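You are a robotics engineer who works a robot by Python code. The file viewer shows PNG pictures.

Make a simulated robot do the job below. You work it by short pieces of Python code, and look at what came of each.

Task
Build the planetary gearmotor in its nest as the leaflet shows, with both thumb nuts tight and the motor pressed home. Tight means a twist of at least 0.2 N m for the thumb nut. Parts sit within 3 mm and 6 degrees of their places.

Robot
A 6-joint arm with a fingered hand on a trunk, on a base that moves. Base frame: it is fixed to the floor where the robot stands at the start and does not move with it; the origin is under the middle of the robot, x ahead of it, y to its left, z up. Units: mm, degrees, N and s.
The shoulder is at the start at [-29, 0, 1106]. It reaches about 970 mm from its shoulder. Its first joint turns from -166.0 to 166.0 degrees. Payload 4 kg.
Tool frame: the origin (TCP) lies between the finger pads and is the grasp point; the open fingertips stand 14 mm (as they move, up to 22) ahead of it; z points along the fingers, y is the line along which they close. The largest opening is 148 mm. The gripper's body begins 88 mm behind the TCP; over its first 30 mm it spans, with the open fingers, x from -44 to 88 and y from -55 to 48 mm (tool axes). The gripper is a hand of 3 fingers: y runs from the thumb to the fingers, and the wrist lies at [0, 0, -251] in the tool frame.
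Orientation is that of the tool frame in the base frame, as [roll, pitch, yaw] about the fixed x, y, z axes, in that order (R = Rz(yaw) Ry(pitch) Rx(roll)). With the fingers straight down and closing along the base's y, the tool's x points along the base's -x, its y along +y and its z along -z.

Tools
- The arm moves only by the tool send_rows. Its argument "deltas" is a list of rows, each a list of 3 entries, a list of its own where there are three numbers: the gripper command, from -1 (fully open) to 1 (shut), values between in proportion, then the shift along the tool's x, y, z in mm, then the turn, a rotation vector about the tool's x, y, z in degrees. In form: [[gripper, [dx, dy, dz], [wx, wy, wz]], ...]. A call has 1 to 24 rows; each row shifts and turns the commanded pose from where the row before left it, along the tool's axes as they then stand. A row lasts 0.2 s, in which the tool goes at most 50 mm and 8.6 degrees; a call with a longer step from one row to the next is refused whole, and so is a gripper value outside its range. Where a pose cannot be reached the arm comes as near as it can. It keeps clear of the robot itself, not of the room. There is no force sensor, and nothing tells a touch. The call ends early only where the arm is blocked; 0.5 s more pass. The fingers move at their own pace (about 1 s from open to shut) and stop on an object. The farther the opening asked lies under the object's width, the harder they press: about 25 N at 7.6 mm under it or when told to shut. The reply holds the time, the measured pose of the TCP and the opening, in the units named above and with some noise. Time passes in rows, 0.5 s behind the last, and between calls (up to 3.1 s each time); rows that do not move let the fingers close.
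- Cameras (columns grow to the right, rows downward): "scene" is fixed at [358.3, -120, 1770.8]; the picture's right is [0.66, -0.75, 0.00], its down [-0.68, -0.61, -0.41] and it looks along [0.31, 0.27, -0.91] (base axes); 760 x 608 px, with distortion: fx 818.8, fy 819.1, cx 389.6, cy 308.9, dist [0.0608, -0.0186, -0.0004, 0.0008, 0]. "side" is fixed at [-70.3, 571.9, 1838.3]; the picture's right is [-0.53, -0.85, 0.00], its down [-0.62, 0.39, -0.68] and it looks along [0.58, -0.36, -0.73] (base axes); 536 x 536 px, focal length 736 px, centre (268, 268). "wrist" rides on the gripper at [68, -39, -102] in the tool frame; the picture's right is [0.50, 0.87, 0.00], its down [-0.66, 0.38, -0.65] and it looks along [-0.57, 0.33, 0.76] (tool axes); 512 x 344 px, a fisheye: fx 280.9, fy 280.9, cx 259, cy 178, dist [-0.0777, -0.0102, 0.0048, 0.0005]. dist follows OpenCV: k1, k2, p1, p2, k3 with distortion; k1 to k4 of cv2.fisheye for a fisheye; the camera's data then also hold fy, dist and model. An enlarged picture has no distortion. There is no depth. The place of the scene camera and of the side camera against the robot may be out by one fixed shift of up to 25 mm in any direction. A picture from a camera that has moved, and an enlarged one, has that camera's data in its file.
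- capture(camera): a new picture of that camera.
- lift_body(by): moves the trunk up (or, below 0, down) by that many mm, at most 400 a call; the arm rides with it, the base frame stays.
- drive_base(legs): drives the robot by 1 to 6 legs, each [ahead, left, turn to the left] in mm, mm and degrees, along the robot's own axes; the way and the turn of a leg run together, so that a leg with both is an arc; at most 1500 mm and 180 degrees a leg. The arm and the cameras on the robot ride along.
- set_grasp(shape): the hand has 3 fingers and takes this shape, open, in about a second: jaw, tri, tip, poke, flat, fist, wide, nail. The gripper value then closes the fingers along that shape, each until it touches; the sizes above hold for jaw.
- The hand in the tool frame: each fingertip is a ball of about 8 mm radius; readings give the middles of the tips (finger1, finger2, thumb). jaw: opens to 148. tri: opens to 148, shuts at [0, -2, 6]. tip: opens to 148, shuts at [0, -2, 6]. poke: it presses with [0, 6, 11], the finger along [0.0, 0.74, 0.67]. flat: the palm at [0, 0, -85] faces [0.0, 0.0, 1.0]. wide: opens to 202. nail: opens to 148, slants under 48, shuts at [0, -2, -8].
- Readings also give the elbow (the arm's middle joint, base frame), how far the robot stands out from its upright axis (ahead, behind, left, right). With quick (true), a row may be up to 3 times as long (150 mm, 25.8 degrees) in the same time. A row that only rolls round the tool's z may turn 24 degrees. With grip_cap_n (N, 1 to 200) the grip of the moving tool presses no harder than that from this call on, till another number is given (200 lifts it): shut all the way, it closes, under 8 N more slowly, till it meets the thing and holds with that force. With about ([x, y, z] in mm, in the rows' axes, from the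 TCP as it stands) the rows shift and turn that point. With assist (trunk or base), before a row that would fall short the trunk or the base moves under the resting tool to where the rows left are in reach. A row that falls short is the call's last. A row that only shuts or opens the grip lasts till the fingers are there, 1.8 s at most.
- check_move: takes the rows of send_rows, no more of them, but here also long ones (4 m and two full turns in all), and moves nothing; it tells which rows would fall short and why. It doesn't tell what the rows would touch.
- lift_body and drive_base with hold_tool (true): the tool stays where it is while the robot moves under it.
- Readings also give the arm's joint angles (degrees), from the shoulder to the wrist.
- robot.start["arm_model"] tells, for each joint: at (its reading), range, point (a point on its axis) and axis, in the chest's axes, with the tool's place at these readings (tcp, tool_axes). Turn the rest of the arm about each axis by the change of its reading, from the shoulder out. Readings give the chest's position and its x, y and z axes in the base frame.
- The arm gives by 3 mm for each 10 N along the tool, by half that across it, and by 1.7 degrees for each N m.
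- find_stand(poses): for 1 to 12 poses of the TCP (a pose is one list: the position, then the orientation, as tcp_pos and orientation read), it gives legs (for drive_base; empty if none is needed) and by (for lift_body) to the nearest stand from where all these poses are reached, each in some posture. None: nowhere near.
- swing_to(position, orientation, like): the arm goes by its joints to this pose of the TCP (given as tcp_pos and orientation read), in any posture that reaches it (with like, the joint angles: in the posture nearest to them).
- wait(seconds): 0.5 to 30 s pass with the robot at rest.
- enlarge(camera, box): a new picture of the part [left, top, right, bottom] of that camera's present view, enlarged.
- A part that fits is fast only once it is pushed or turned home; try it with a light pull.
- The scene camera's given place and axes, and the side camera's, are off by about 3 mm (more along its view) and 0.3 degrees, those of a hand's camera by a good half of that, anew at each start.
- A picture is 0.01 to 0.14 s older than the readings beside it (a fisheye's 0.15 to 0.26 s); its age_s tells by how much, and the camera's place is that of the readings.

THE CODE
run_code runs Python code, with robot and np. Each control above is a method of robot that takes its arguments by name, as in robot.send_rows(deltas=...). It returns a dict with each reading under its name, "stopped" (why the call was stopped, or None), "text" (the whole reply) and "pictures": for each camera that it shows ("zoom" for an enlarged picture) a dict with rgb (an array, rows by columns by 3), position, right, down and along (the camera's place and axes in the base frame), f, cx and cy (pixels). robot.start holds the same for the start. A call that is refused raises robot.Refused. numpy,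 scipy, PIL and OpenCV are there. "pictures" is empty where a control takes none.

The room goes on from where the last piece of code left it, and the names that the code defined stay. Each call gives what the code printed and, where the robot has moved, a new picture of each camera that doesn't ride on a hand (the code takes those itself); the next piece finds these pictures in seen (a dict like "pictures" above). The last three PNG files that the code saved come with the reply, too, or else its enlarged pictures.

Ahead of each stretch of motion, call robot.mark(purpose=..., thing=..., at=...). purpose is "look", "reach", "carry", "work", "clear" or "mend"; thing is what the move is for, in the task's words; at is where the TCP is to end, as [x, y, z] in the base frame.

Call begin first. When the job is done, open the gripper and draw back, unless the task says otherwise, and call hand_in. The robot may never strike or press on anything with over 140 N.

Request:
begin()

```text
The code runs in /workdir/runs/start0.
time: 0.0
tcp_pos: [344.9, -221.0, 1034.7]
orientation: [180.0, 0.0, 179.9]
width: 147.8
shape: jaw
fingertips: [[70.9, 41.3, 6.4], [-70.5, 40.7, 6.3], [-0.3, -82.0, 6.5]]
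joint angles: [32.8, 7.8, 0.0, 110.9, 5.7, 54.2, -125.8]
elbow: [96.8, -49.7, 1457.7]
trunk travel left (down, up): [-257.0, 60.0]
robot x, y, heading: [0.2, 0.7, 0.0]
stands out: [429.0, 289.0, 338.0, 313.0]
chest position: [-58.6, 0.6, 1110.2]
chest axes: [[0.9889, 0.0, -0.1487], [0.0, 1.0, 0.0], [0.1487, 0.0, 0.9889]]
at 0 s; pictures: scene, side
```

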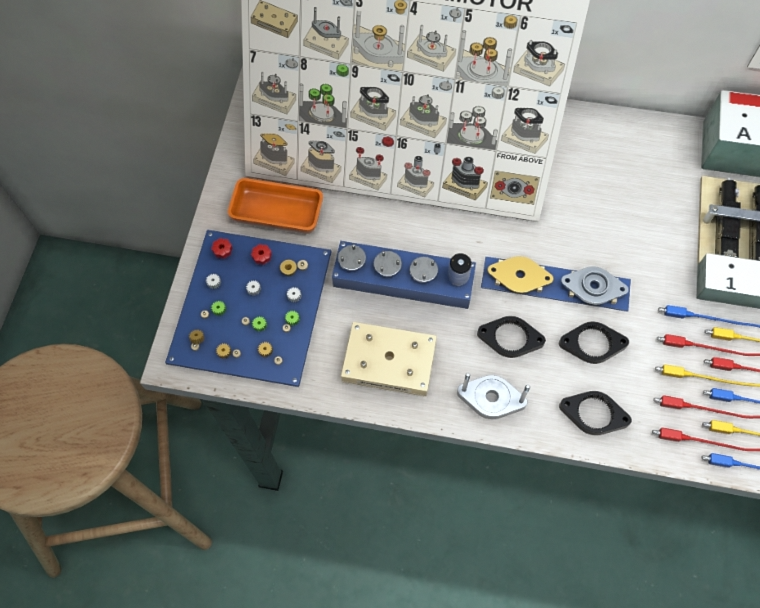

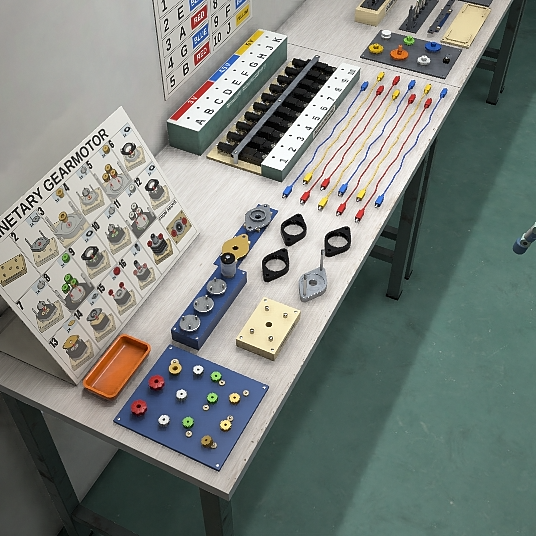

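```python
import json
print({k:(v if k!='pictures' else {c:{kk:vv for kk,vv in p.items() if kk!='rgb'} for c,p in v.items()}) for k,v in robot.start.items()})
from PIL import Image
def save(p,name):
    Image.fromarray(p['rgb']).save(name)
r=robot.enlarge(camera='scene',box=[240,0,420,130]); save(r['pictures']['zoom'],'a.png')
print(r['text'], r['pictures']['zoom']['rgb'].shape)
r=robot.enlarge(camera='scene',box=[410,0,590,130]); save(r['pictures']['zoom'],'b.png')
r=robot.enlarge(camera='side',box=[0,100,210,390]); save(r['pictures']['zoom'],'c.png')
```

```text
{'stopped': None, 'text': 'time: 0.0\ntcp_pos: [344.9, -221.0, 1034.7]\norientation: [180.0, 0.0, 179.9]\nwidth: 147.8\nshape: jaw\nfingertips: [[70.9, 41.3, 6.4], [-70.5, 40.7, 6.3], [-0.3, -82.0, 6.5]]\njoint angles: [32.8, 7.8, 0.0, 110.9, 5.7, 54.2, -125.8]\nelbow: [96.8, -49.7, 1457.7]\ntrunk travel left (down, up): [-257.0, 60.0]\nrobot x, y, heading: [0.2, 0.7, 0.0]\nstands out: [429.0, 289.0, 338.0, 313.0]\nchest position: [-58.6, 0.6, 1110.2]\nchest axes: [[0.9889, 0.0, -0.1487], [0.0, 1.0, 0.0], [0.1487, 0.0, 0.9889]]', 'time': 0.0, 'tcp_pos': [344.9, -221.0, 1034.7], 'orientation': [180.0, 0.0, 179.9], 'width': 147.8, 'shape': 'jaw', 'fingertips': [[70.9, 41.3, 6.4], [-70.5, 40.7, 6.3], [-0.3, -82.0, 6.5]], 'joint angles': [32.8, 7.8, 0.0, 110.9, 5.7, 54.2, -125.8], 'elbow': [96.8, -49.7, 1457.7], 'trunk travel left (down, up)': [-257.0, 60.0], 'robot x, y, heading': [0.2, 0.7, 0.0], 'stands out': [429.0, 289.0, 338.0, 313.0], 'chest position': [-58.6, 0.6, 1110.2], 'chest axes': [[0.9889, 0.0, -0.1487], [0.0, 1.0, 0.0], [0.1487, 0.0, 0.9889]], 'pictures': {'scene': {'position': array([ 358.3, -120. , 1770.8]), 'right': array([ 0.6626, -0.749 ,  0.    ]), 'down': array([-0.684 , -0.6052, -0.4073]),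 'along': array([ 0.3051,  0.2699, -0.9133]), 'f': 818.8, 'cx': 389.6, 'cy': 308.9, 'fy': 819.1, 'dist': array([ 0.0608, -0.0186, -0.0004,  0.0008,  0.    ]), 'model': 'radial', 'age_s': 0.034}, 'wrist': {'position': array([ 277.6, -260.1, 1138.2]), 'right': array([-4.984e-01,  8.669e-01, -1.000e-04]), 'down': array([0.6554, 0.3769, 0.6546]), 'along': array([ 0.5676,  0.3262, -0.756 ]), 'f': 280.9, 'cx': 259.0, 'cy': 178.0, 'fy': 280.9, 'dist': array([-0.0777, -0.0102,  0.0048,  0.0005]), 'model': 'fisheye', 'age_s': 0.174}, 'side': {'position': array([ -70.3,  571.9, 1838.3]), 'right': array([-0.5313, -0.8472,  0.    ]), 'down': array([-0.6191,  0.3882, -0.6826]), 'along': array([ 0.5783, -0.3626, -0.7308]), 'f': 736.3, 'cx': 268.0, 'cy': 268.0, 'age_s': 0.026}}, 'arm_model': {'at': [32.8, 7.78, 0.0, 110.9, 5.7, 54.24, -125.85], 'range': [[-164.0, 164.0], [-84.0, 118.0], [0.0, 0.0], [2.0, 147.0], [-164.0, 164.0], [-115.0, 115.0], [-172.0, 172.0]], 'point': [[30.0, 0.0, -167.5], [30.0, 0.0, 0.0], [42.8, -8.2, 111.3], [104.3, -47.9, 365.8], [201.2, -110.3, 346.1], [374.5, -222.0, 233.3], [384.9, -222.0, 164.1]], 'axis': [[0.0, 0.0, -1.0], [0.5417, 0.8405, 0.0], [0.0, 0.0, 0.0], [0.5417, 0.8405, 0.0], [0.7374, -0.4753, -0.4799], [0.5791, 0.8106, 0.0871], [0.1488, -0.0001, -0.9889]], 'slides': [False, False, False, False, False, False, False], 'tcp': [411.8, -222.0, -14.6], 'tool_axes': [[-0.9889, 0.0, -0.1488], [0.0, 1.0, -0.0001], [0.1488, -0.0001, -0.9889]]}}
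4.24 times; it has an f, cx and cy of its own (607, 760, 3)
at 0 s; pictures: a.png, b.png, c.png
```

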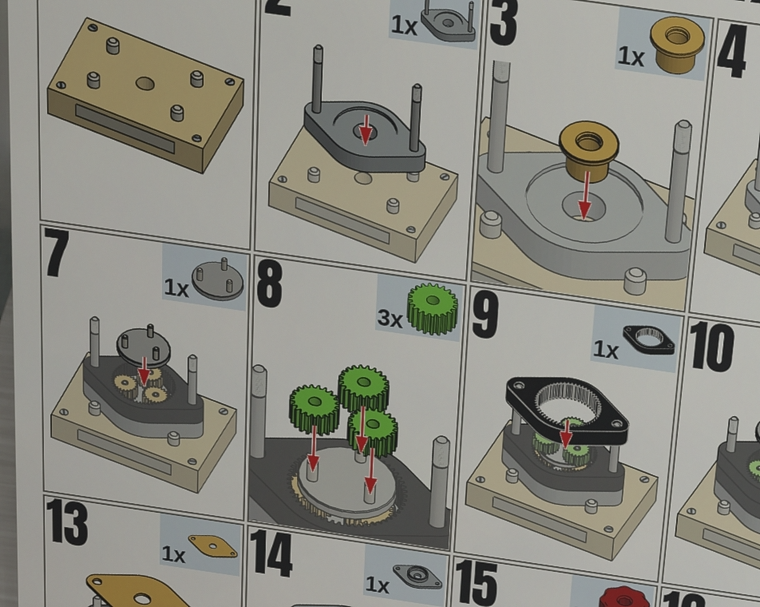

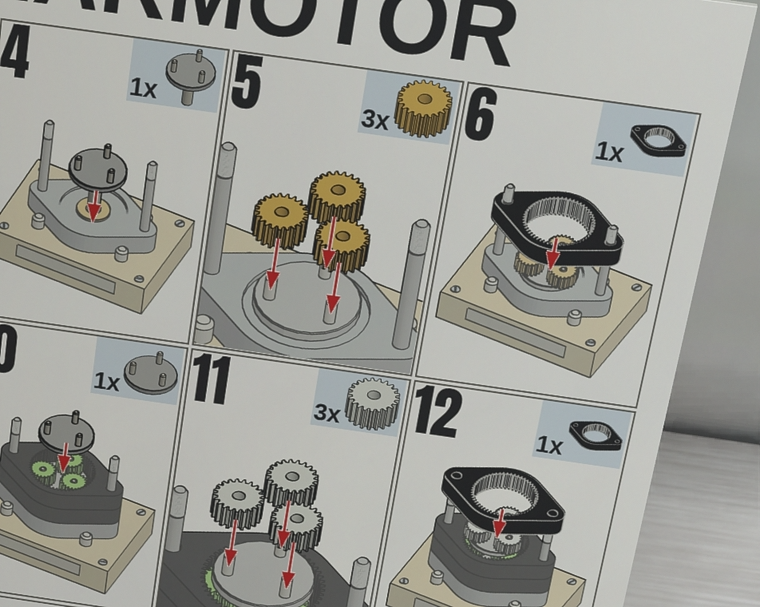

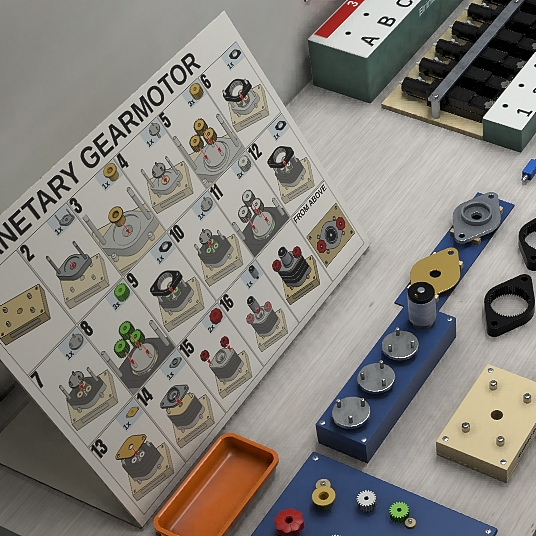

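```python
def zoom(cam,box,name):
    p=robot.enlarge(camera=cam,box=box)['pictures']['zoom']; save(p,name); return p
zoom('scene',[240,100,370,204],'a.png')
zoom('scene',[340,115,470,219],'b.png')
zoom('scene',[430,125,560,229],'c.png')
```

```text
at 0 s; pictures: a.png, b.png, c.png
```

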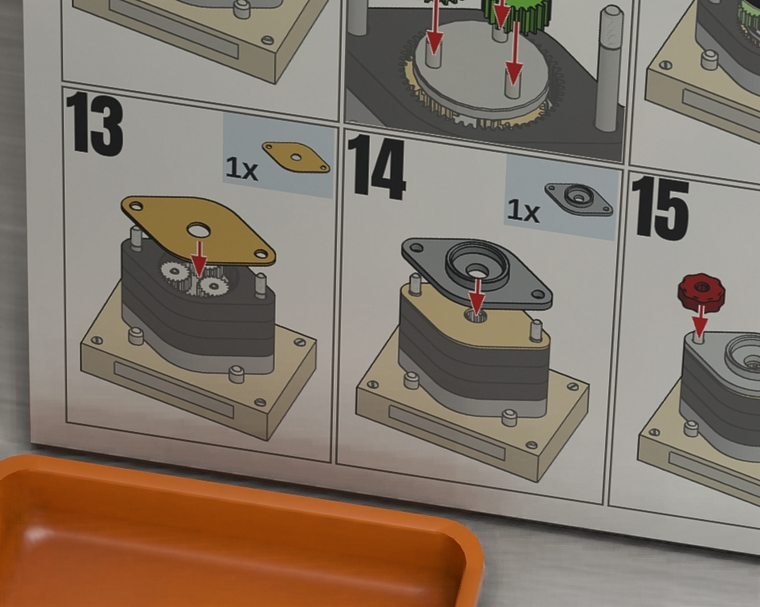

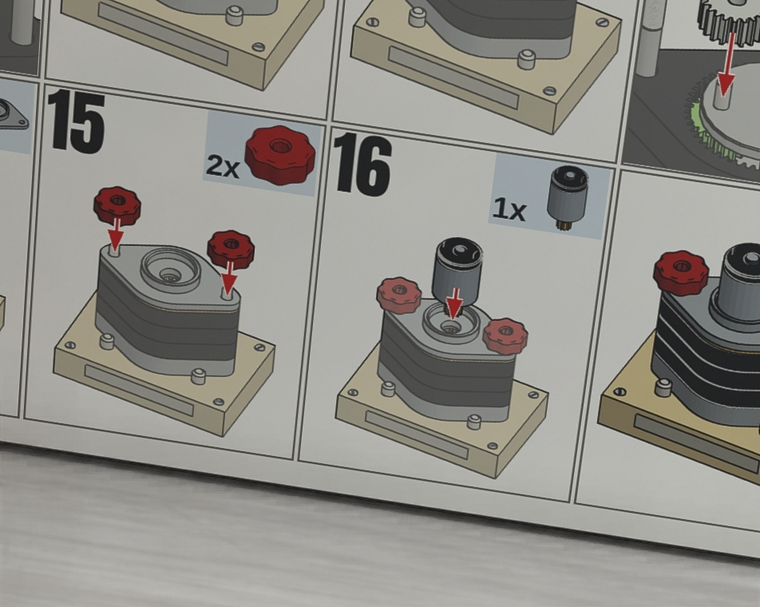

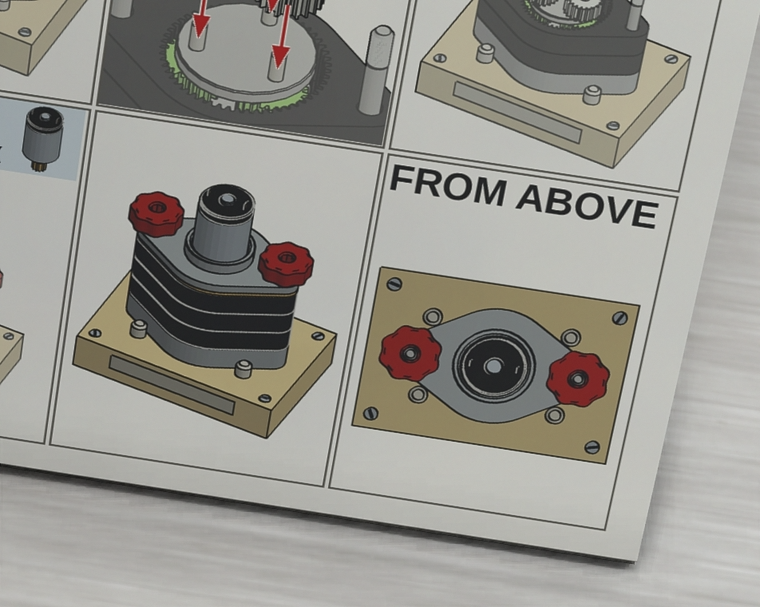

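```python
Z={}
Z['s_tray']=zoom('scene',[160,225,350,390],'a.png')
Z['s_car']=zoom('scene',[325,215,485,325],'b.png')
Z['s_pl']=zoom('scene',[475,230,640,360],'c.png')
```

```text
at 0 s; pictures: a.png, b.png, c.png
```

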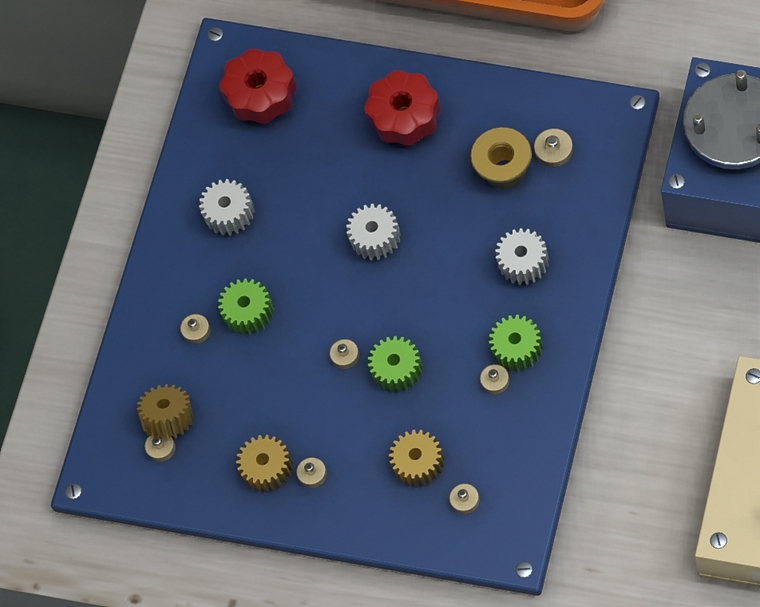

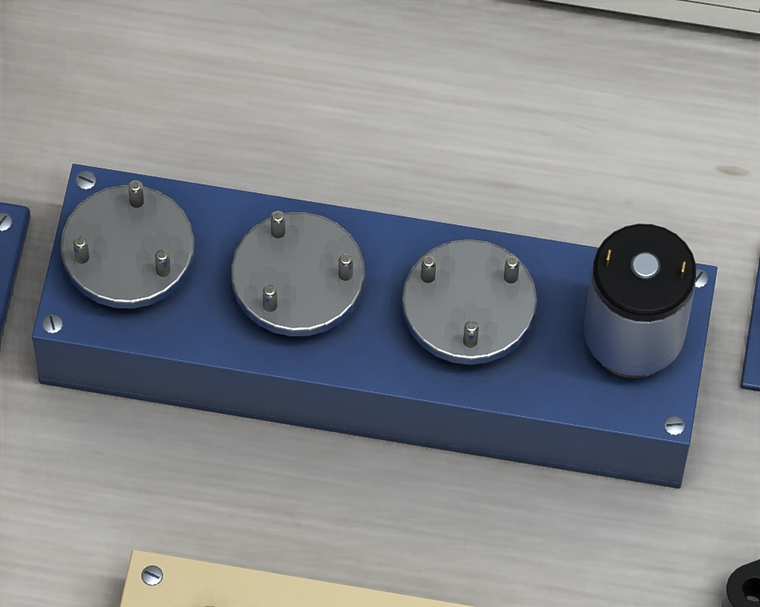

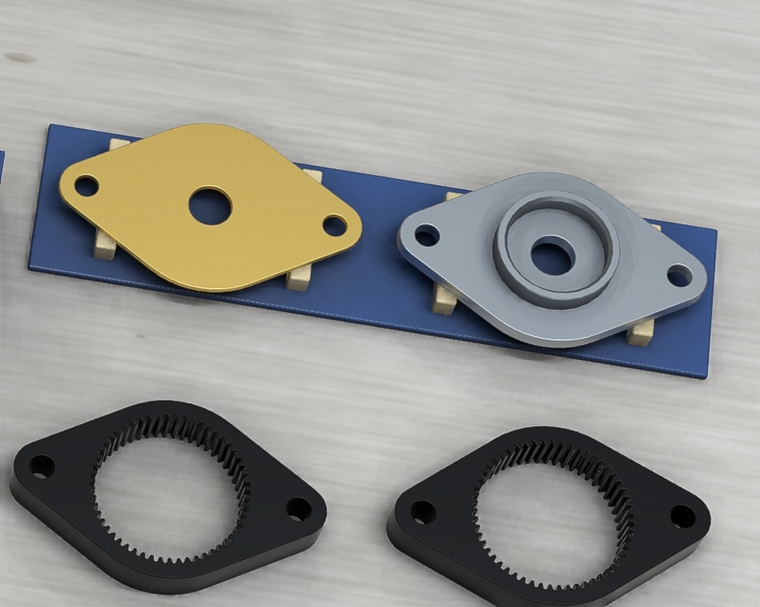

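```python
Z['s_nest']=zoom('scene',[330,305,455,405],'a.png')
Z['s_house']=zoom('scene',[445,350,570,450],'b.png')
Z['d_tray']=zoom('side',[110,330,275,480],'c.png')
```

```text
at 0 s; pictures: a.png, b.png, c.png
```

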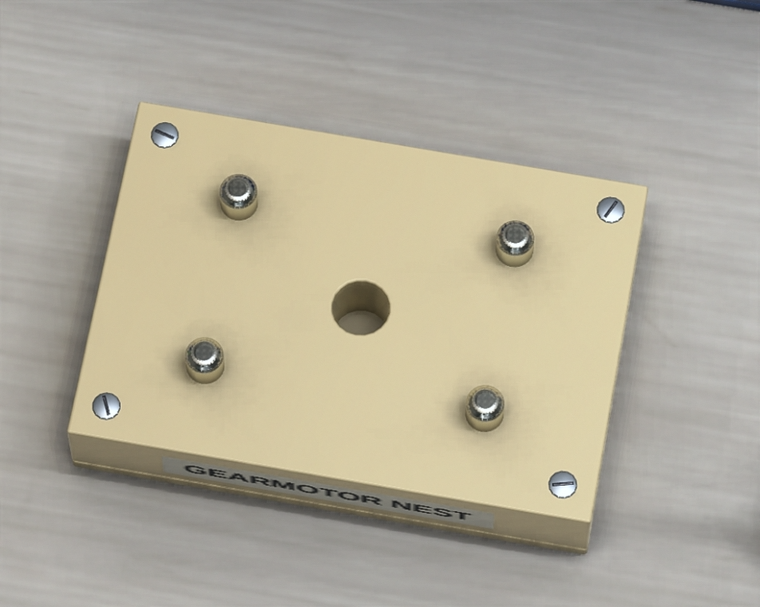

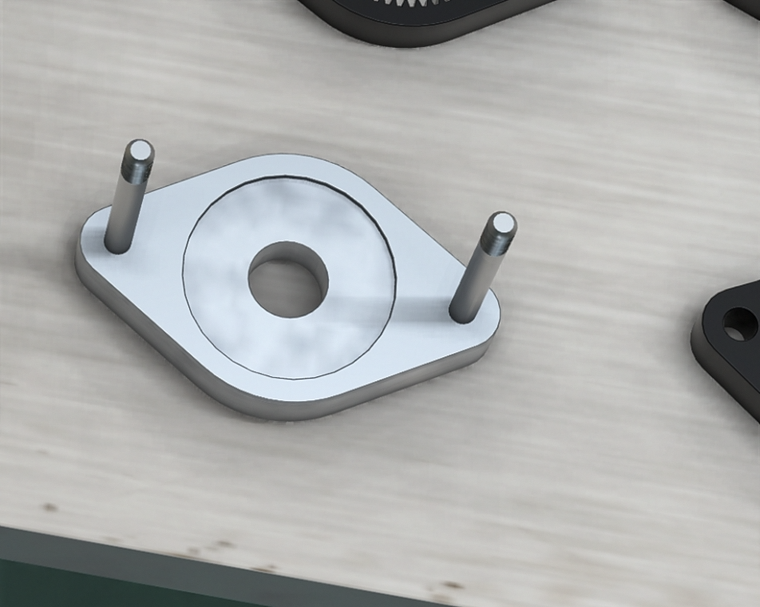

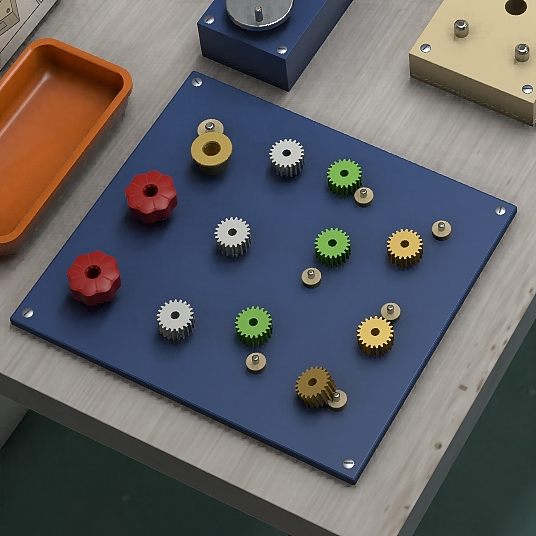

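```python
Z['d_car']=zoom('side',[160,245,260,350],'a.png')
Z['d_nest']=zoom('side',[230,255,335,365],'b.png')
Z['d_pl']=zoom('side',[215,190,360,295],'c.png')
```

```text
at 0 s; pictures: a.png, b.png, c.png
```

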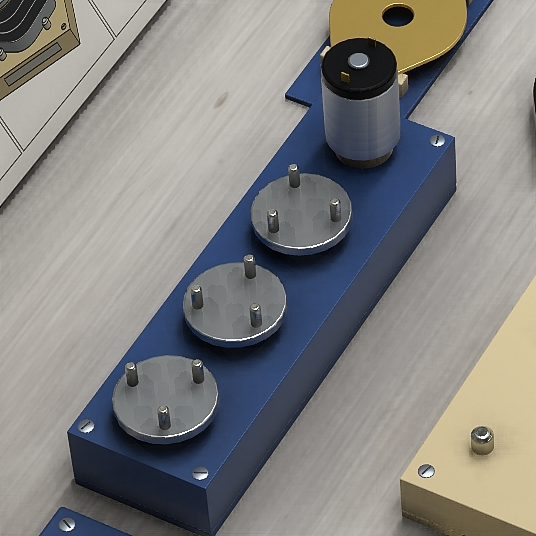

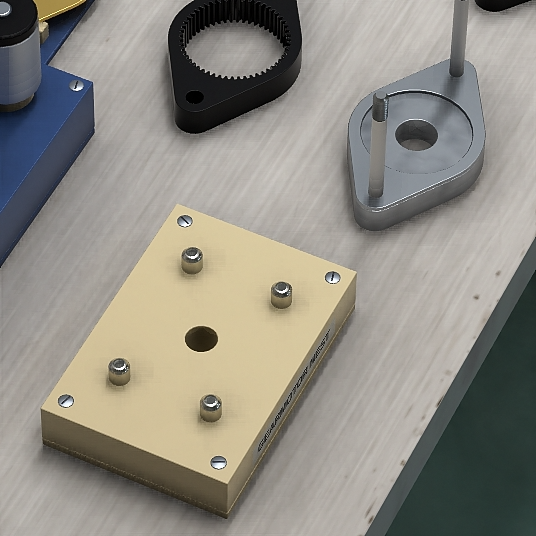

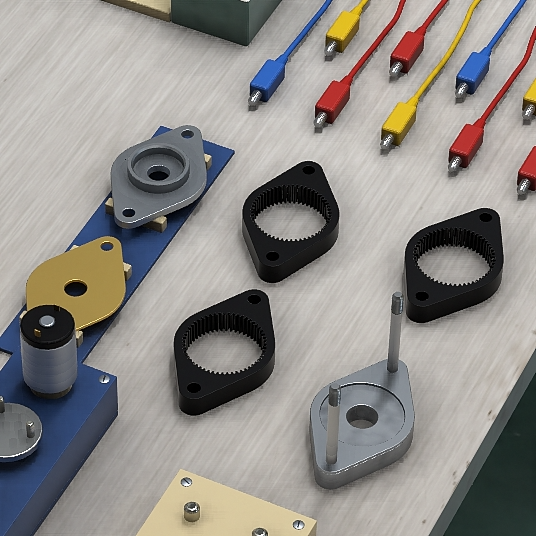

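```python
import cv2
from scipy.spatial.transform import Rotation as Rot
from scipy.optimize import least_squares
np.set_printoptions(precision=2,suppress=True,linewidth=160)
def camR(p): return np.array([p['right'],p['down'],p['along']],float)
def ray(p,uv):
    uv=np.array(uv,float).reshape(-1,1,2)
    K=np.array([[p['f'],0,p['cx']],[0,p.get('fy',p['f']),p['cy']],[0,0,1.]])
    m=p.get('model')
    if m=='fisheye': n=cv2.fisheye.undistortPoints(uv,K,np.array(p['dist'],float))
    elif m=='radial': n=cv2.undistortPoints(uv,K,np.array(p['dist'],float))
    else: n=cv2.undistortPoints(uv,K,None)
    n=n.reshape(-1,2); d=np.c_[n,np.ones(len(n))]@camR(p)
    d/=np.linalg.norm(d,axis=1)[:,None]
    return d if len(d)>1 else d[0]
def proj(p,X):
    X=np.array(X,float); one=X.ndim==1; X=X.reshape(-1,3)
    c=(X-np.array(p['position']))@camR(p).T
    K=np.array([[p['f'],0,p['cx']],[0,p.get('fy',p['f']),p['cy']],[0,0,1.]])
    m=p.get('model')
    if m=='fisheye': uv=cv2.fisheye.projectPoints(c.reshape(-1,1,3),np.zeros(3),np.zeros(3),K,np.array(p['dist'],float))[0].reshape(-1,2)
    elif m=='radial': uv=cv2.projectPoints(c,np.zeros(3),np.zeros(3),K,np.array(p['dist'],float))[0].reshape(-1,2)
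    else: uv=np.c_[c[:,0]/c[:,2]*K[0,0]+K[0,2],c[:,1]/c[:,2]*K[1,1]+K[1,2]]
    return uv[0] if one else uv
def tri(*obs):
    A=np.zeros((3,3));b=np.zeros(3);L=[]
    for p,uv in obs:
        d=ray(p,uv);o=np.array(p['position']);M=np.eye(3)-np.outer(d,d);A+=M;b+=M@o;L.append((M,o))
    X=np.linalg.solve(A,b)
    return X,max(np.linalg.norm(M@(X-o)) for M,o in L)
def onz(p,uv,z):
    d=ray(p,uv);o=np.array(p['position'])
    if d.ndim==1: return o+d*(z-o[2])/d[2]
    return o+d*((z-o[2])/d[:,2])[:,None]
print({k:v for k,v in Z['s_nest'].items() if k!='rgb'})
for n,a,b in [('screw BL',(165,135),(66,401)),('screw BR',(611,210),(184,221)),('screw FL',(106,406),(219,462)),('screw FR',(563,485),(332,277)),('hole',(361,308),(201,338.5)),
   ('pinBL',(238,187),(119,365)),('pinBR',(515,234),(191,254)),('pinFL',(204,351),(210,401)),('pinFR',(485,399),(281,288))]:
    print(n,*tri((Z['s_nest'],a),(Z['d_nest'],b)))
for n,a,b in [('stud L',(140,150),(380,95)),('hole',(288,279),(416,135))]:
    print(n,*tri((Z['s_house'],a),(Z['d_nest'],b)))
for n,a,b in [('screw BL',(215,34),(27,313)),('screw BR',(637,102),(197,82)),('screw FL',(73,491),(349,464)),('screw FR',(524,570),(500,211)),
 ('nut1',(256,78),(93,271)),('nut2',(401,100),(151,190)),('bush',(501,153),(211,149)),('w1',(224,202),(175,315)),('w2',(371,227),(232,232)),('w3',(520,251),(287,153)),
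 ('g1',(244,301),(253,322)),('g2',(393,360),(332,243)),('g3',(514,338),(344,173)),('y1',(163,404),(312,382)),('y2',(262,459),(375,332)),('y3',(415,454),(404,244))]:
    print(n,*tri((Z['s_tray'],a),(Z['d_tray'],b)))
w=robot.capture(camera='wrist')['pictures']['wrist']; save(w,'a.png')
```

```text
{'position': array([ 358.3, -120. , 1770.8]), 'right': array([ 0.66, -0.75,  0.  ]), 'down': array([-0.68, -0.61, -0.41]), 'along': array([ 0.31,  0.27, -0.91]), 'f': 4972.1, 'cx': 362.6, 'cy': 23.7, 'age_s': 0.034}
screw BL [638.24 183.72 792.97] 0.7196436846485715
screw BR [688.21 101.37 793.42] 0.9760173783514774
screw FL [584.67 151.37 793.75] 0.6253356748958445
screw FR [634.71  69.01 793.98] 0.8849411616347218
hole [636.47 126.32 793.18] 0.8267747481443408
pinBL [637.26 161.69 800.62] 0.484821126673807
pinBR [668.01 111.13 800.67] 0.663767943203389
pinFL [605.31 142.32 800.81] 0.5272993118675428
pinFR [635.9   91.66 801.15] 0.5449275727820726
stud L [666.8   27.69 842.  ] 0.8089944147329274
hole [684.46  -4.02 784.01] 0.8186139116369038
screw BL [612.19 436.14 774.68] 0.9596473541319466
screw BR [696.05 296.37 776.3 ] 0.9933249288180724
screw FL [451.58 338.74 775.51] 0.24602395534331473
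screw FR [535.95 199.42 776.14] 0.6443055933605148
nut1 [604.25 400.19 794.65] 0.8268013104803129
nut2 [632.83 353.52 795.13] 0.7057753380798942
bush [643.32 313.6  789.2 ] 0.8040865689500767
w1 [562.8  375.24 788.44] 0.8531969402205146
w2 [591.09 328.09 788.77] 0.9918212103427503
w3 [619.45 280.66 789.49] 0.7330427825642268
g1 [540.94 343.02 784.34] 0.6527253196165974
g2 [560.17 286.51 784.95] 0.8559746240160587
g3 [594.63 260.04 785.48] 0.8310344344309742
y1 [494.15 334.61 786.32] 0.7301860595848004
y2 [502.95 293.91 784.96] 0.6071289094032032
y3 [539.96 255.24 784.89] 0.7878555461183876
at 0 s; pictures: a.png
```

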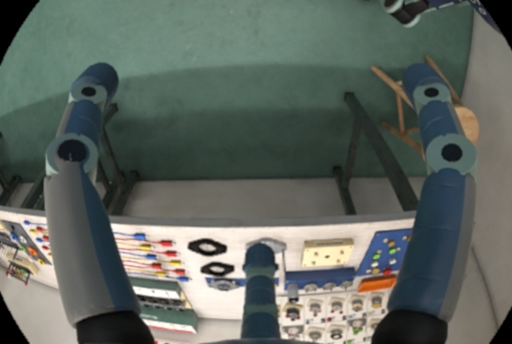

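```python
Z['w0_nest']=zoom('wrist',[285,222,375,282],'a.png')
print({k:v for k,v in Z['w0_nest'].items() if k!='rgb'},Z['w0_nest']['rgb'].shape)
Z['w0_f']=zoom('wrist',[20,50,200,200],'b.png')
Z['d_f']=zoom('side',[446,200,536,290],'c.png')
```

```text
{'position': array([ 277.6, -260.1, 1138.2]), 'right': array([-0.5 ,  0.87, -0.  ]), 'down': array([0.66, 0.38, 0.65]), 'along': array([ 0.57,  0.33, -0.76]), 'f': 1339.0, 'cx': -126.1, 'cy': -136.7, 'age_s': 0.174} (512, 512, 3)
at 0 s; pictures: a.png, b.png, c.png
```

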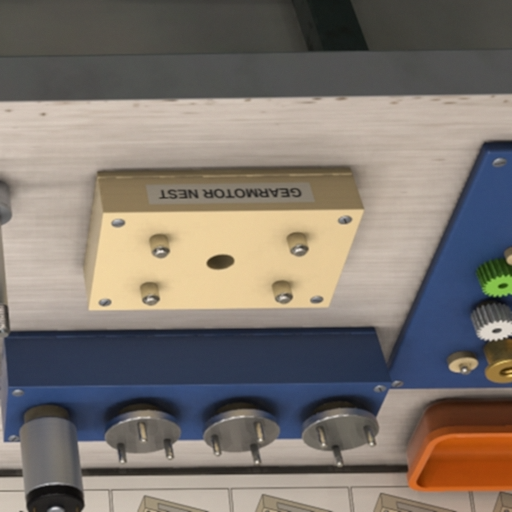

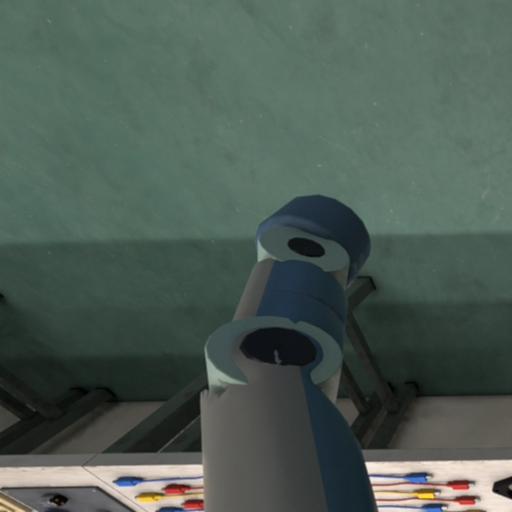

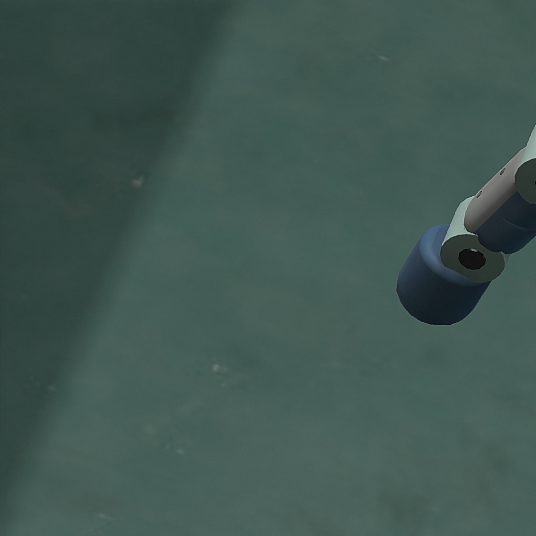

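```python
for i in range(5):
    r=robot.capture(camera='wrist'); p=r['pictures']['wrist']
    print({k:v for k,v in r.items() if k not in('pictures',)}, p['position'], p['along'].tolist())
Z['w0_tray']=zoom('wrist',[355,215,430,295],'a.png')
Z['w0_ring']=zoom('wrist',[180,225,260,300],'b.png')
Z['w0_car']=zoom('wrist',[283,250,365,300],'c.png')
print(Z['w0_tray']['f'],Z['w0_ring']['f'],Z['w0_car']['f'])
```

```text
{'stopped': None, 'text': 'taken', 'taken': ''} [ 277.6 -260.1 1138.2] [0.5676, 0.3262, -0.756]
{'stopped': None, 'text': 'taken', 'taken': ''} [ 277.6 -260.1 1138.2] [0.5676, 0.3262, -0.756]
{'stopped': None, 'text': 'taken', 'taken': ''} [ 277.6 -260.1 1138.2] [0.5676, 0.3262, -0.756]
{'stopped': None, 'text': 'taken', 'taken': ''} [ 277.6 -260.1 1138.2] [0.5676, 0.3262, -0.756]
{'stopped': None, 'text': 'taken', 'taken': ''} [ 277.6 -260.1 1138.2] [0.5676, 0.3262, -0.756]
1143.8 1589.2 1450.3
at 0 s; pictures: a.png, b.png, c.png
```

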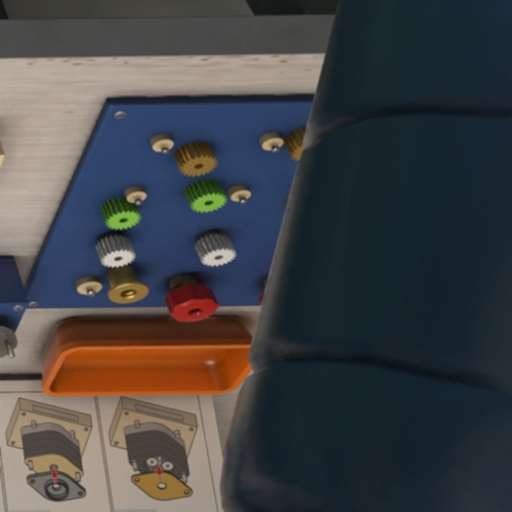

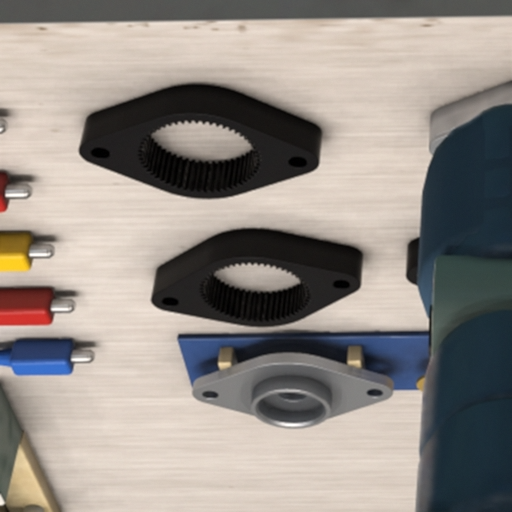

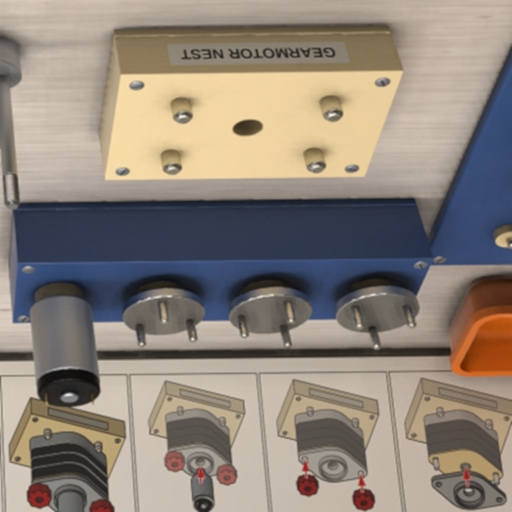

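```python
OBS=[] # (pic, camname, ptname, uv)
def add(key,cam,**pts):
    for n,uv in pts.items(): OBS.append((Z[key],cam,n,np.array(uv,float)))
add('s_nest','scene',nBL=(165,135),nBR=(611,210),nFL=(106,406),nFR=(563,485),nH=(361,308))
add('d_nest','side',nBL=(66,401),nBR=(184,221),nFL=(219,462),nFR=(332,277),nH=(201,338.5),studL=(380,95))
add('w0_nest','wrist',nBL=(316.5,299.5),nBR=(105,302),nFL=(345,219.5),nFR=(118,223),nH=(220.5,262),tFR=(500,162),tBR=(398,384),bFL=(380,389),bFR=(18,393.5))
add('w0_car','wrist',nBL=(352,168.5),nBR=(122.5,171.5),nFL=(382.5,82),nFR=(136.5,85.5),nH=(248,128),bFL=(421,265),bFR=(28,270),tBR=(440,259.5),mot=(69,398))
add('s_house','scene',studL=(140,150),studR=(504,222))
add('s_tray','scene',tBL=(215,34),tBR=(637,102),tFL=(73,491),tFR=(524,570),w3=(520,251),w2=(371,227),g3=(514,338),g2=(393,360),y3=(415,454))
add('d_tray','side',tBL=(27,313),tBR=(197,82),tFL=(349,464),tFR=(500,211),w3=(287,153),w2=(232,232),g3=(344,173),g2=(332,243),y3=(404,244))
add('w0_tray','wrist',tFR=(120.5,115),tBR=(33,304),w3=(117.5,256),w2=(217,254),g3=(122.5,218.5),g2=(208,201),y3=(198,165))
add('s_car','scene',bFL=(52,323),bFR=(675,425),bBL=(86,180),mot=(645.5,264.5))
add('d_car','side',bFL=(200,473),bFR=(437,140),bBL=(86,426),mot=(358,60.5))
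add('s_pl','scene',covL=(427,235),covR=(679,275),r2L=(423,512),r2R=(683,516),r1L=(42,466),r1R=(299,509),gasL=(86,185),gasR=(335,225))
add('d_pl','side',covL=(128.5,212.5),covR=(187,134),r2L=(273,256),r2R=(309,170),r1L=(193,387),r1R=(254,299),gasR=(106,246),r3L=(421,296),r3R=(486,217),studL=(334,389),studR=(397,295))
add('w0_ring','wrist',covL=(375,393),covR=(210,394.5),r2L=(342,284),r2R=(170.5,302),r3L=(298,162),r3R=(100,153))
CAL={'scene':np.zeros(6),'side':np.zeros(6),'wrist':np.zeros(6),'shift':np.zeros(3)}
def fix(p,cam,cal=None):
    cal=cal or CAL; q=dict(p); c=cal[cam]; R=camR(p)
    pos=np.array(p['position'],float)+ (c[:3]@R) + (cal['shift'] if cam!='wrist' else 0)
    R2=Rot.from_rotvec(np.radians(c[3:])).as_matrix().T@R
    q['position']=pos;q['right'],q['down'],q['along']=R2
    return q
def pin(p,X):
    c=(X-p['position'])@camR(p).T
    return np.array([c[0]/c[2]*p['f']+p['cx'],c[1]/c[2]*p['f']+p['cy']])
def bundle(OBS,flat=()):
    names=sorted({o[2] for o in OBS}); names=[n for n in names if len({id(o[0]) for o in OBS if o[2]==n})>1]
    X0=np.array([tri(*[(fix(o[0],o[1]),o[3]) for o in OBS if o[2]==n])[0] for n in names])
    O=[o for o in OBS if o[2] in names]
    def un(x): return {'scene':x[:6],'side':x[6:12],'wrist':x[12:18],'shift':x[18:21]},x[21:].reshape(-1,3)
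    def f(x):
        cal,X=un(x); r=[]; cache={}
        for p,cam,n,uv in O:
            if id(p) not in cache: cache[id(p)]=fix(p,cam,cal)
            r+=list((pin(cache[id(p)],X[names.index(n)])-uv)/0.8)
        for c in('scene','side'): r+=list(cal[c]/[2.5,2.5,4,.25,.25,.25])
        r+=list(cal['wrist']/[1.5,1.5,2,.2,.2,.2]); r+=list(cal['shift']/15)
        for g in flat:
            z=np.array([X[names.index(n)][2] for n in g]); r+=list((z-z.mean())/0.1)
        return np.array(r)
    x0=np.r_[CAL['scene'],CAL['side'],CAL['wrist'],CAL['shift'],X0.ravel()]
    s=least_squares(f,x0,loss='soft_l1'); cal,X=un(s.x)
    cov=np.linalg.inv(s.jac.T@s.jac)
    return cal,dict(zip(names,X)),s,np.sqrt(np.diag(cov))
FLAT=[('nBL','nBR','nFL','nFR'),('tBL','tBR','tFL','tFR'),('r1L','r1R','r2L','r2R','r3L','r3R'),('bFL','bFR','bBL'),('w2','w3'),('g2','g3','y3')]
cal,P,s,sd=bundle(OBS,FLAT)
print(cal); print(np.sqrt(np.mean(s.fun**2)),np.abs(s.fun).max(), sd[:24])
for n in P: print(n,P[n])
CAL.update(cal)
```

```text
{'scene': array([-0.2 ,  0.09, -1.7 ,  0.17, -0.08, -0.02]), 'side': array([-0.5 , -0.16,  1.46, -0.06, -0.06,  0.09]), 'wrist': array([ 0.02, -0.14, -0.01,  0.23,  0.1 ,  0.01]), 'shift': array([14.08,  3.3 , 10.42])}
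0.43600548447301507 2.7641291569936044 [2.46 2.23 3.29 0.16 0.16 0.13 2.32 2.37 3.82 0.11 0.15 0.13 1.49 1.51 1.99 0.11 0.12 0.11 3.68 4.1  5.01 3.76 3.83 3.09]
bBL [727.44 283.5  812.57]
bFL [687.95 259.69 812.58]
bFR [778.79 109.92 812.58]
covL [890.88  27.63 798.16]
covR [928.67 -34.21 797.85]
g2 [574.32 292.61 796.52]
g3 [608.97 266.21 796.52]
gasR [877.76  50.02 794.57]
mot [790.76 134.95 858.93]
nBL [652.58 189.87 804.32]
nBR [702.65 107.41 804.3 ]
nFL [599.22 157.57 804.33]
nFR [649.32  75.03 804.32]
nH [650.89 132.42 804.13]
r1L [762.2   65.88 795.39]
r1R [799.63   3.81 795.39]
r2L [821.8  -22.7  795.38]
r2R [869.03 -77.82 795.39]
r3L [753.34 -74.14 795.37]
r3R [ 784.24 -139.96  795.39]
studL [681.71  33.65 851.57]
studR [717.69 -29.43 851.28]
tBL [625.71 441.79 788.32]
tBR [710.11 302.56 788.35]
tFL [465.65 344.68 788.32]
tFR [550.05 205.53 788.33]
w2 [605.29 334.19 800.13]
w3 [633.91 287.01 800.15]
y3 [554.1  261.35 796.52]
at 0 s; pictures: none, as the robot has not moved
```

```python
def zat(cam,X,name=None,half=None,base=None):
    """enlarge about a 3D point"""
    p=base or fix(robot.start['pictures'][cam],cam)
    u,v=proj(p,X)
    W,H={'scene':(760,608),'side':(536,536),'wrist':(512,344)}[cam]
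    hw,hh={'scene':(63,50),'side':(44,44),'wrist':(42,42)}[cam]
    if half: hw,hh=half,half*hh/hw
    u=min(max(u,hw),W-hw); v=min(max(v,hh),H-hh)
    z=robot.enlarge(camera=cam,box=[int(round(u-hw)),int(round(v-hh)),int(round(u+hw)),int(round(v+hh))])['pictures']['zoom']
    if name: save(z,name)
    return z
y1=np.array([508,340,797.])
a=zat('scene',y1,half=25);b=zat('side',y1,half=20); print(a['f'],b['f'])
save(a,'a.png');save(b,'b.png')
c=zat('scene',[650,345,802],'c.png',half=40)
```

```text
12455.6 9866.7
at 0 s; pictures: a.png, b.png, c.png
```

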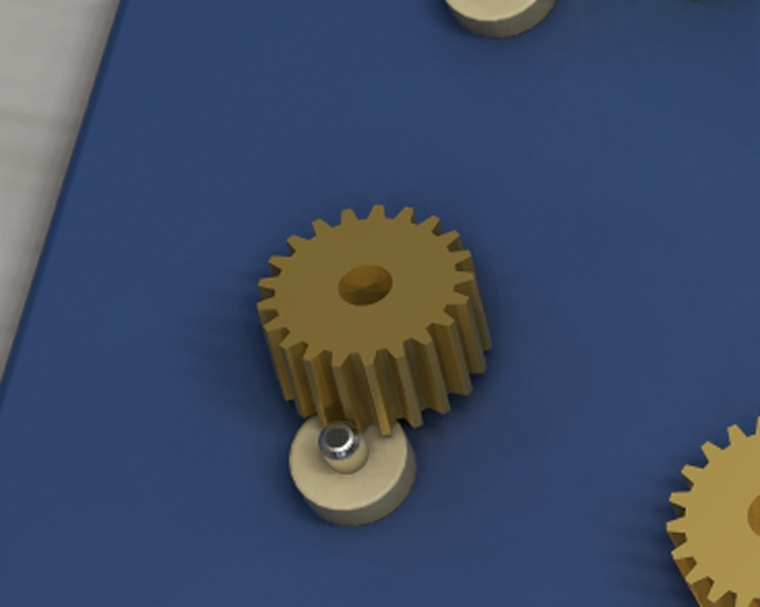

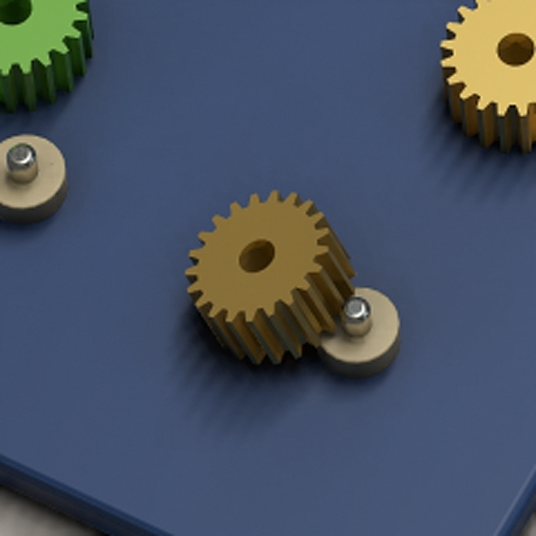

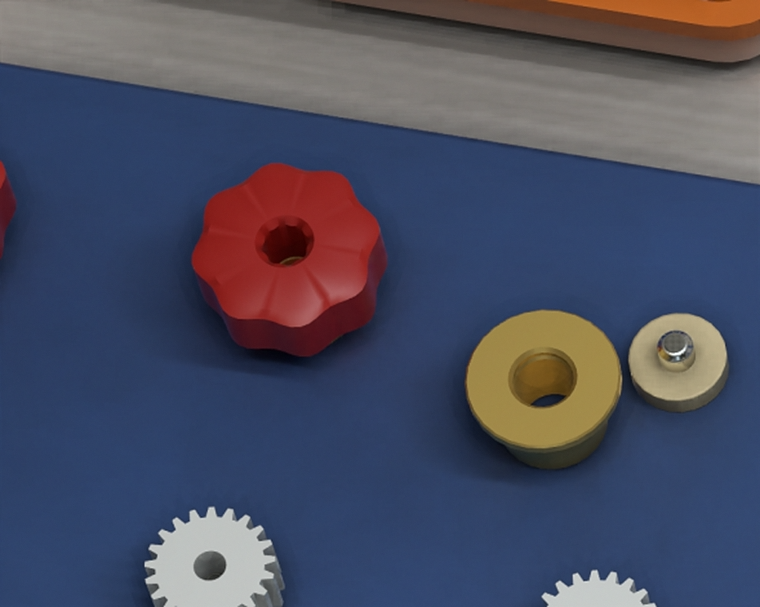

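```python
from scipy.ndimage import map_coordinates, gaussian_filter
from PIL import ImageDraw
def circ(C,r,a=None,n=None):
    a=np.radians(np.arange(0,360,4)) if a is None else np.radians(a)
    c=np.c_[np.cos(a),np.sin(a),0*a]*r
    if n is not None:
        n=np.array(n,float)/np.linalg.norm(n); ax=np.cross([0,0,1],n)
        if np.linalg.norm(ax)>1e-9: c=Rot.from_rotvec(ax/np.linalg.norm(ax)*np.arccos(n[2])).apply(c)
    return np.array(C,float)+c
def edges(p,C,r,w,a=None,sign=0,sig=1.0):
    a=np.arange(0,360,4.) if a is None else np.array(a,float)
    im=gaussian_filter(p['rgb'].astype(float),(sig,sig,0))
    ts=np.linspace(-w,w,61); out=[]
    UV=np.array([pin(p,circ(C,r+t,a)) for t in ts]) if False else np.array([proj(p,circ(C,r+t,a)) for t in ts])
    V=np.stack([map_coordinates(im[...,c],[UV[...,1],UV[...,0]],order=1,mode='nearest') for c in range(3)],-1)
    G=np.gradient(V,axis=0)
    g=np.linalg.norm(G,axis=-1) if sign==0 else np.maximum(sign*G.sum(-1),0)
    for j in range(len(a)):
        k=np.argmax(g[1:-1,j])+1; y0,y1_,y2=g[k-1:k+2,j]; d=0.5*(y0-y2)/(y0-2*y1_+y2-1e-9); d=np.clip(d,-1,1)
        uv=UV[k,j]+d*(UV[k+1,j]-UV[k-1,j])/2
        if 1<uv[0]<im.shape[1]-2 and 1<uv[1]<im.shape[0]-2: out.append(uv)
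    return np.array(out)
def fitc(ps,C,r,w=1.0,arcs=None,sign=0,fixz=False,fixr=False,it=3,fs=0.08):
    C=np.array(C,float)
    for i in range(it):
        E=[edges(p,C,r,w if i==0 else w*0.6,None if arcs is None else arcs[k],sign) for k,p in enumerate(ps)]
        def f(x):
            z=C[2] if fixz else x[2]; rr=r if fixr else x[3]
            return np.concatenate([np.linalg.norm(onz(p,e,z)[:,:2]-x[:2],axis=1)-rr for p,e in zip(ps,E)]+[[(x[2]-C[2])*1e-3,(x[3]-r)*1e-3]])
        s=least_squares(f,np.r_[C,r],loss='cauchy',f_scale=fs); C=np.array([s.x[0],s.x[1],C[2] if fixz else s.x[2]]); r=r if fixr else s.x[3]
    return C,r,np.median(np.abs(s.fun))
def over(p,curves=(),pts=(),name=None,scale=1,crop=None):
    im=Image.fromarray(p['rgb']).convert('RGB')
    if scale!=1: im=im.resize((int(im.width*scale),int(im.height*scale)),Image.BICUBIC)
    d=ImageDraw.Draw(im); cols=['#ff00ff','#00ffff','#ff3000','#00ff00','#ffff00','#ffffff']
    for i,c in enumerate(curves):
        for u,v in (proj(p,c).reshape(-1,2)+0.5)*scale-0.5: d.ellipse([u-.6,v-.6,u+.6,v+.6],fill=cols[i%6])
    for X in pts:
        u,v=(proj(p,X)+0.5)*scale-0.5; d.line([u-5,v,u+5,v],fill='red'); d.line([u,v-5,u,v+5],fill='red')
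    if crop: im=im.crop([int(c*scale) for c in crop])
    if name: im.save(name)
    return im
def side2(ims,name):
    H=max(i.height for i in ims); o=Image.new('RGB',(sum(i.width for i in ims),H)); x=0
    for i in ims: o.paste(i,(x,0)); x+=i.width
    o.save(name)
def both(X,hs=None,hd=None): return [fix(zat('scene',X,half=hs),'scene'),fix(zat('side',X,half=hd),'side')]
def T2(k1,uv1,k2,uv2): return tri((fix(Z[k1],'scene'),uv1),(fix(Z[k2],'side'),uv2))[0]
M={}
# housing
Hc=T2('s_house',(288,279),'d_nest',(416,135)); ph=both(Hc+[0,0,20])
c1=fitc(ph,Hc,8,1.5); c2=fitc(ph,Hc+[0,0,2],21,2); print(c1,c2)
side2([over(p,[circ(*c1[:2]),circ(*c2[:2])]) for p in ph],'a.png')
# bush
Bc=T2('s_tray',(501,153),'d_tray',(211,149)); pb=both(Bc,25,20)
b1=fitc(pb,Bc,10,1); b2=fitc(pb,Bc,4.3,.6); print(b1,b2)
side2([over(p,[circ(*b1[:2]),circ(*b2[:2]),circ([*b1[0][:2],787.5],7)]) for p in pb],'b.png')
# gear
Gc=P['y3']; pg=both(Gc,25,20); g1=fitc(pg,Gc,2.1,.7); print(g1)
side2([over(p,[circ(*g1[:2]),circ(g1[0],9.2),circ(g1[0]-[0,0,9],9.2)]) for p in pg],'c.png')
```

```text
(array([699.4 ,   1.97, 793.76]), np.float64(8.382935238698037), np.float64(0.05537133549800277)) (array([699.41,   1.97, 795.55]), np.float64(22.300052060819624), np.float64(0.05054935385977011))
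(array([657.2 , 319.41, 801.46]), np.float64(10.922130855921523), np.float64(0.07751991256652069)) (array([657.09, 319.46, 801.91]), np.float64(4.88868162732695), np.float64(0.030297544908076457))
(array([554.03, 261.28, 796.98]), np.float64(2.292231363167424), np.float64(0.05415227691104474))
at 0 s; pictures: a.png, b.png, c.png
```

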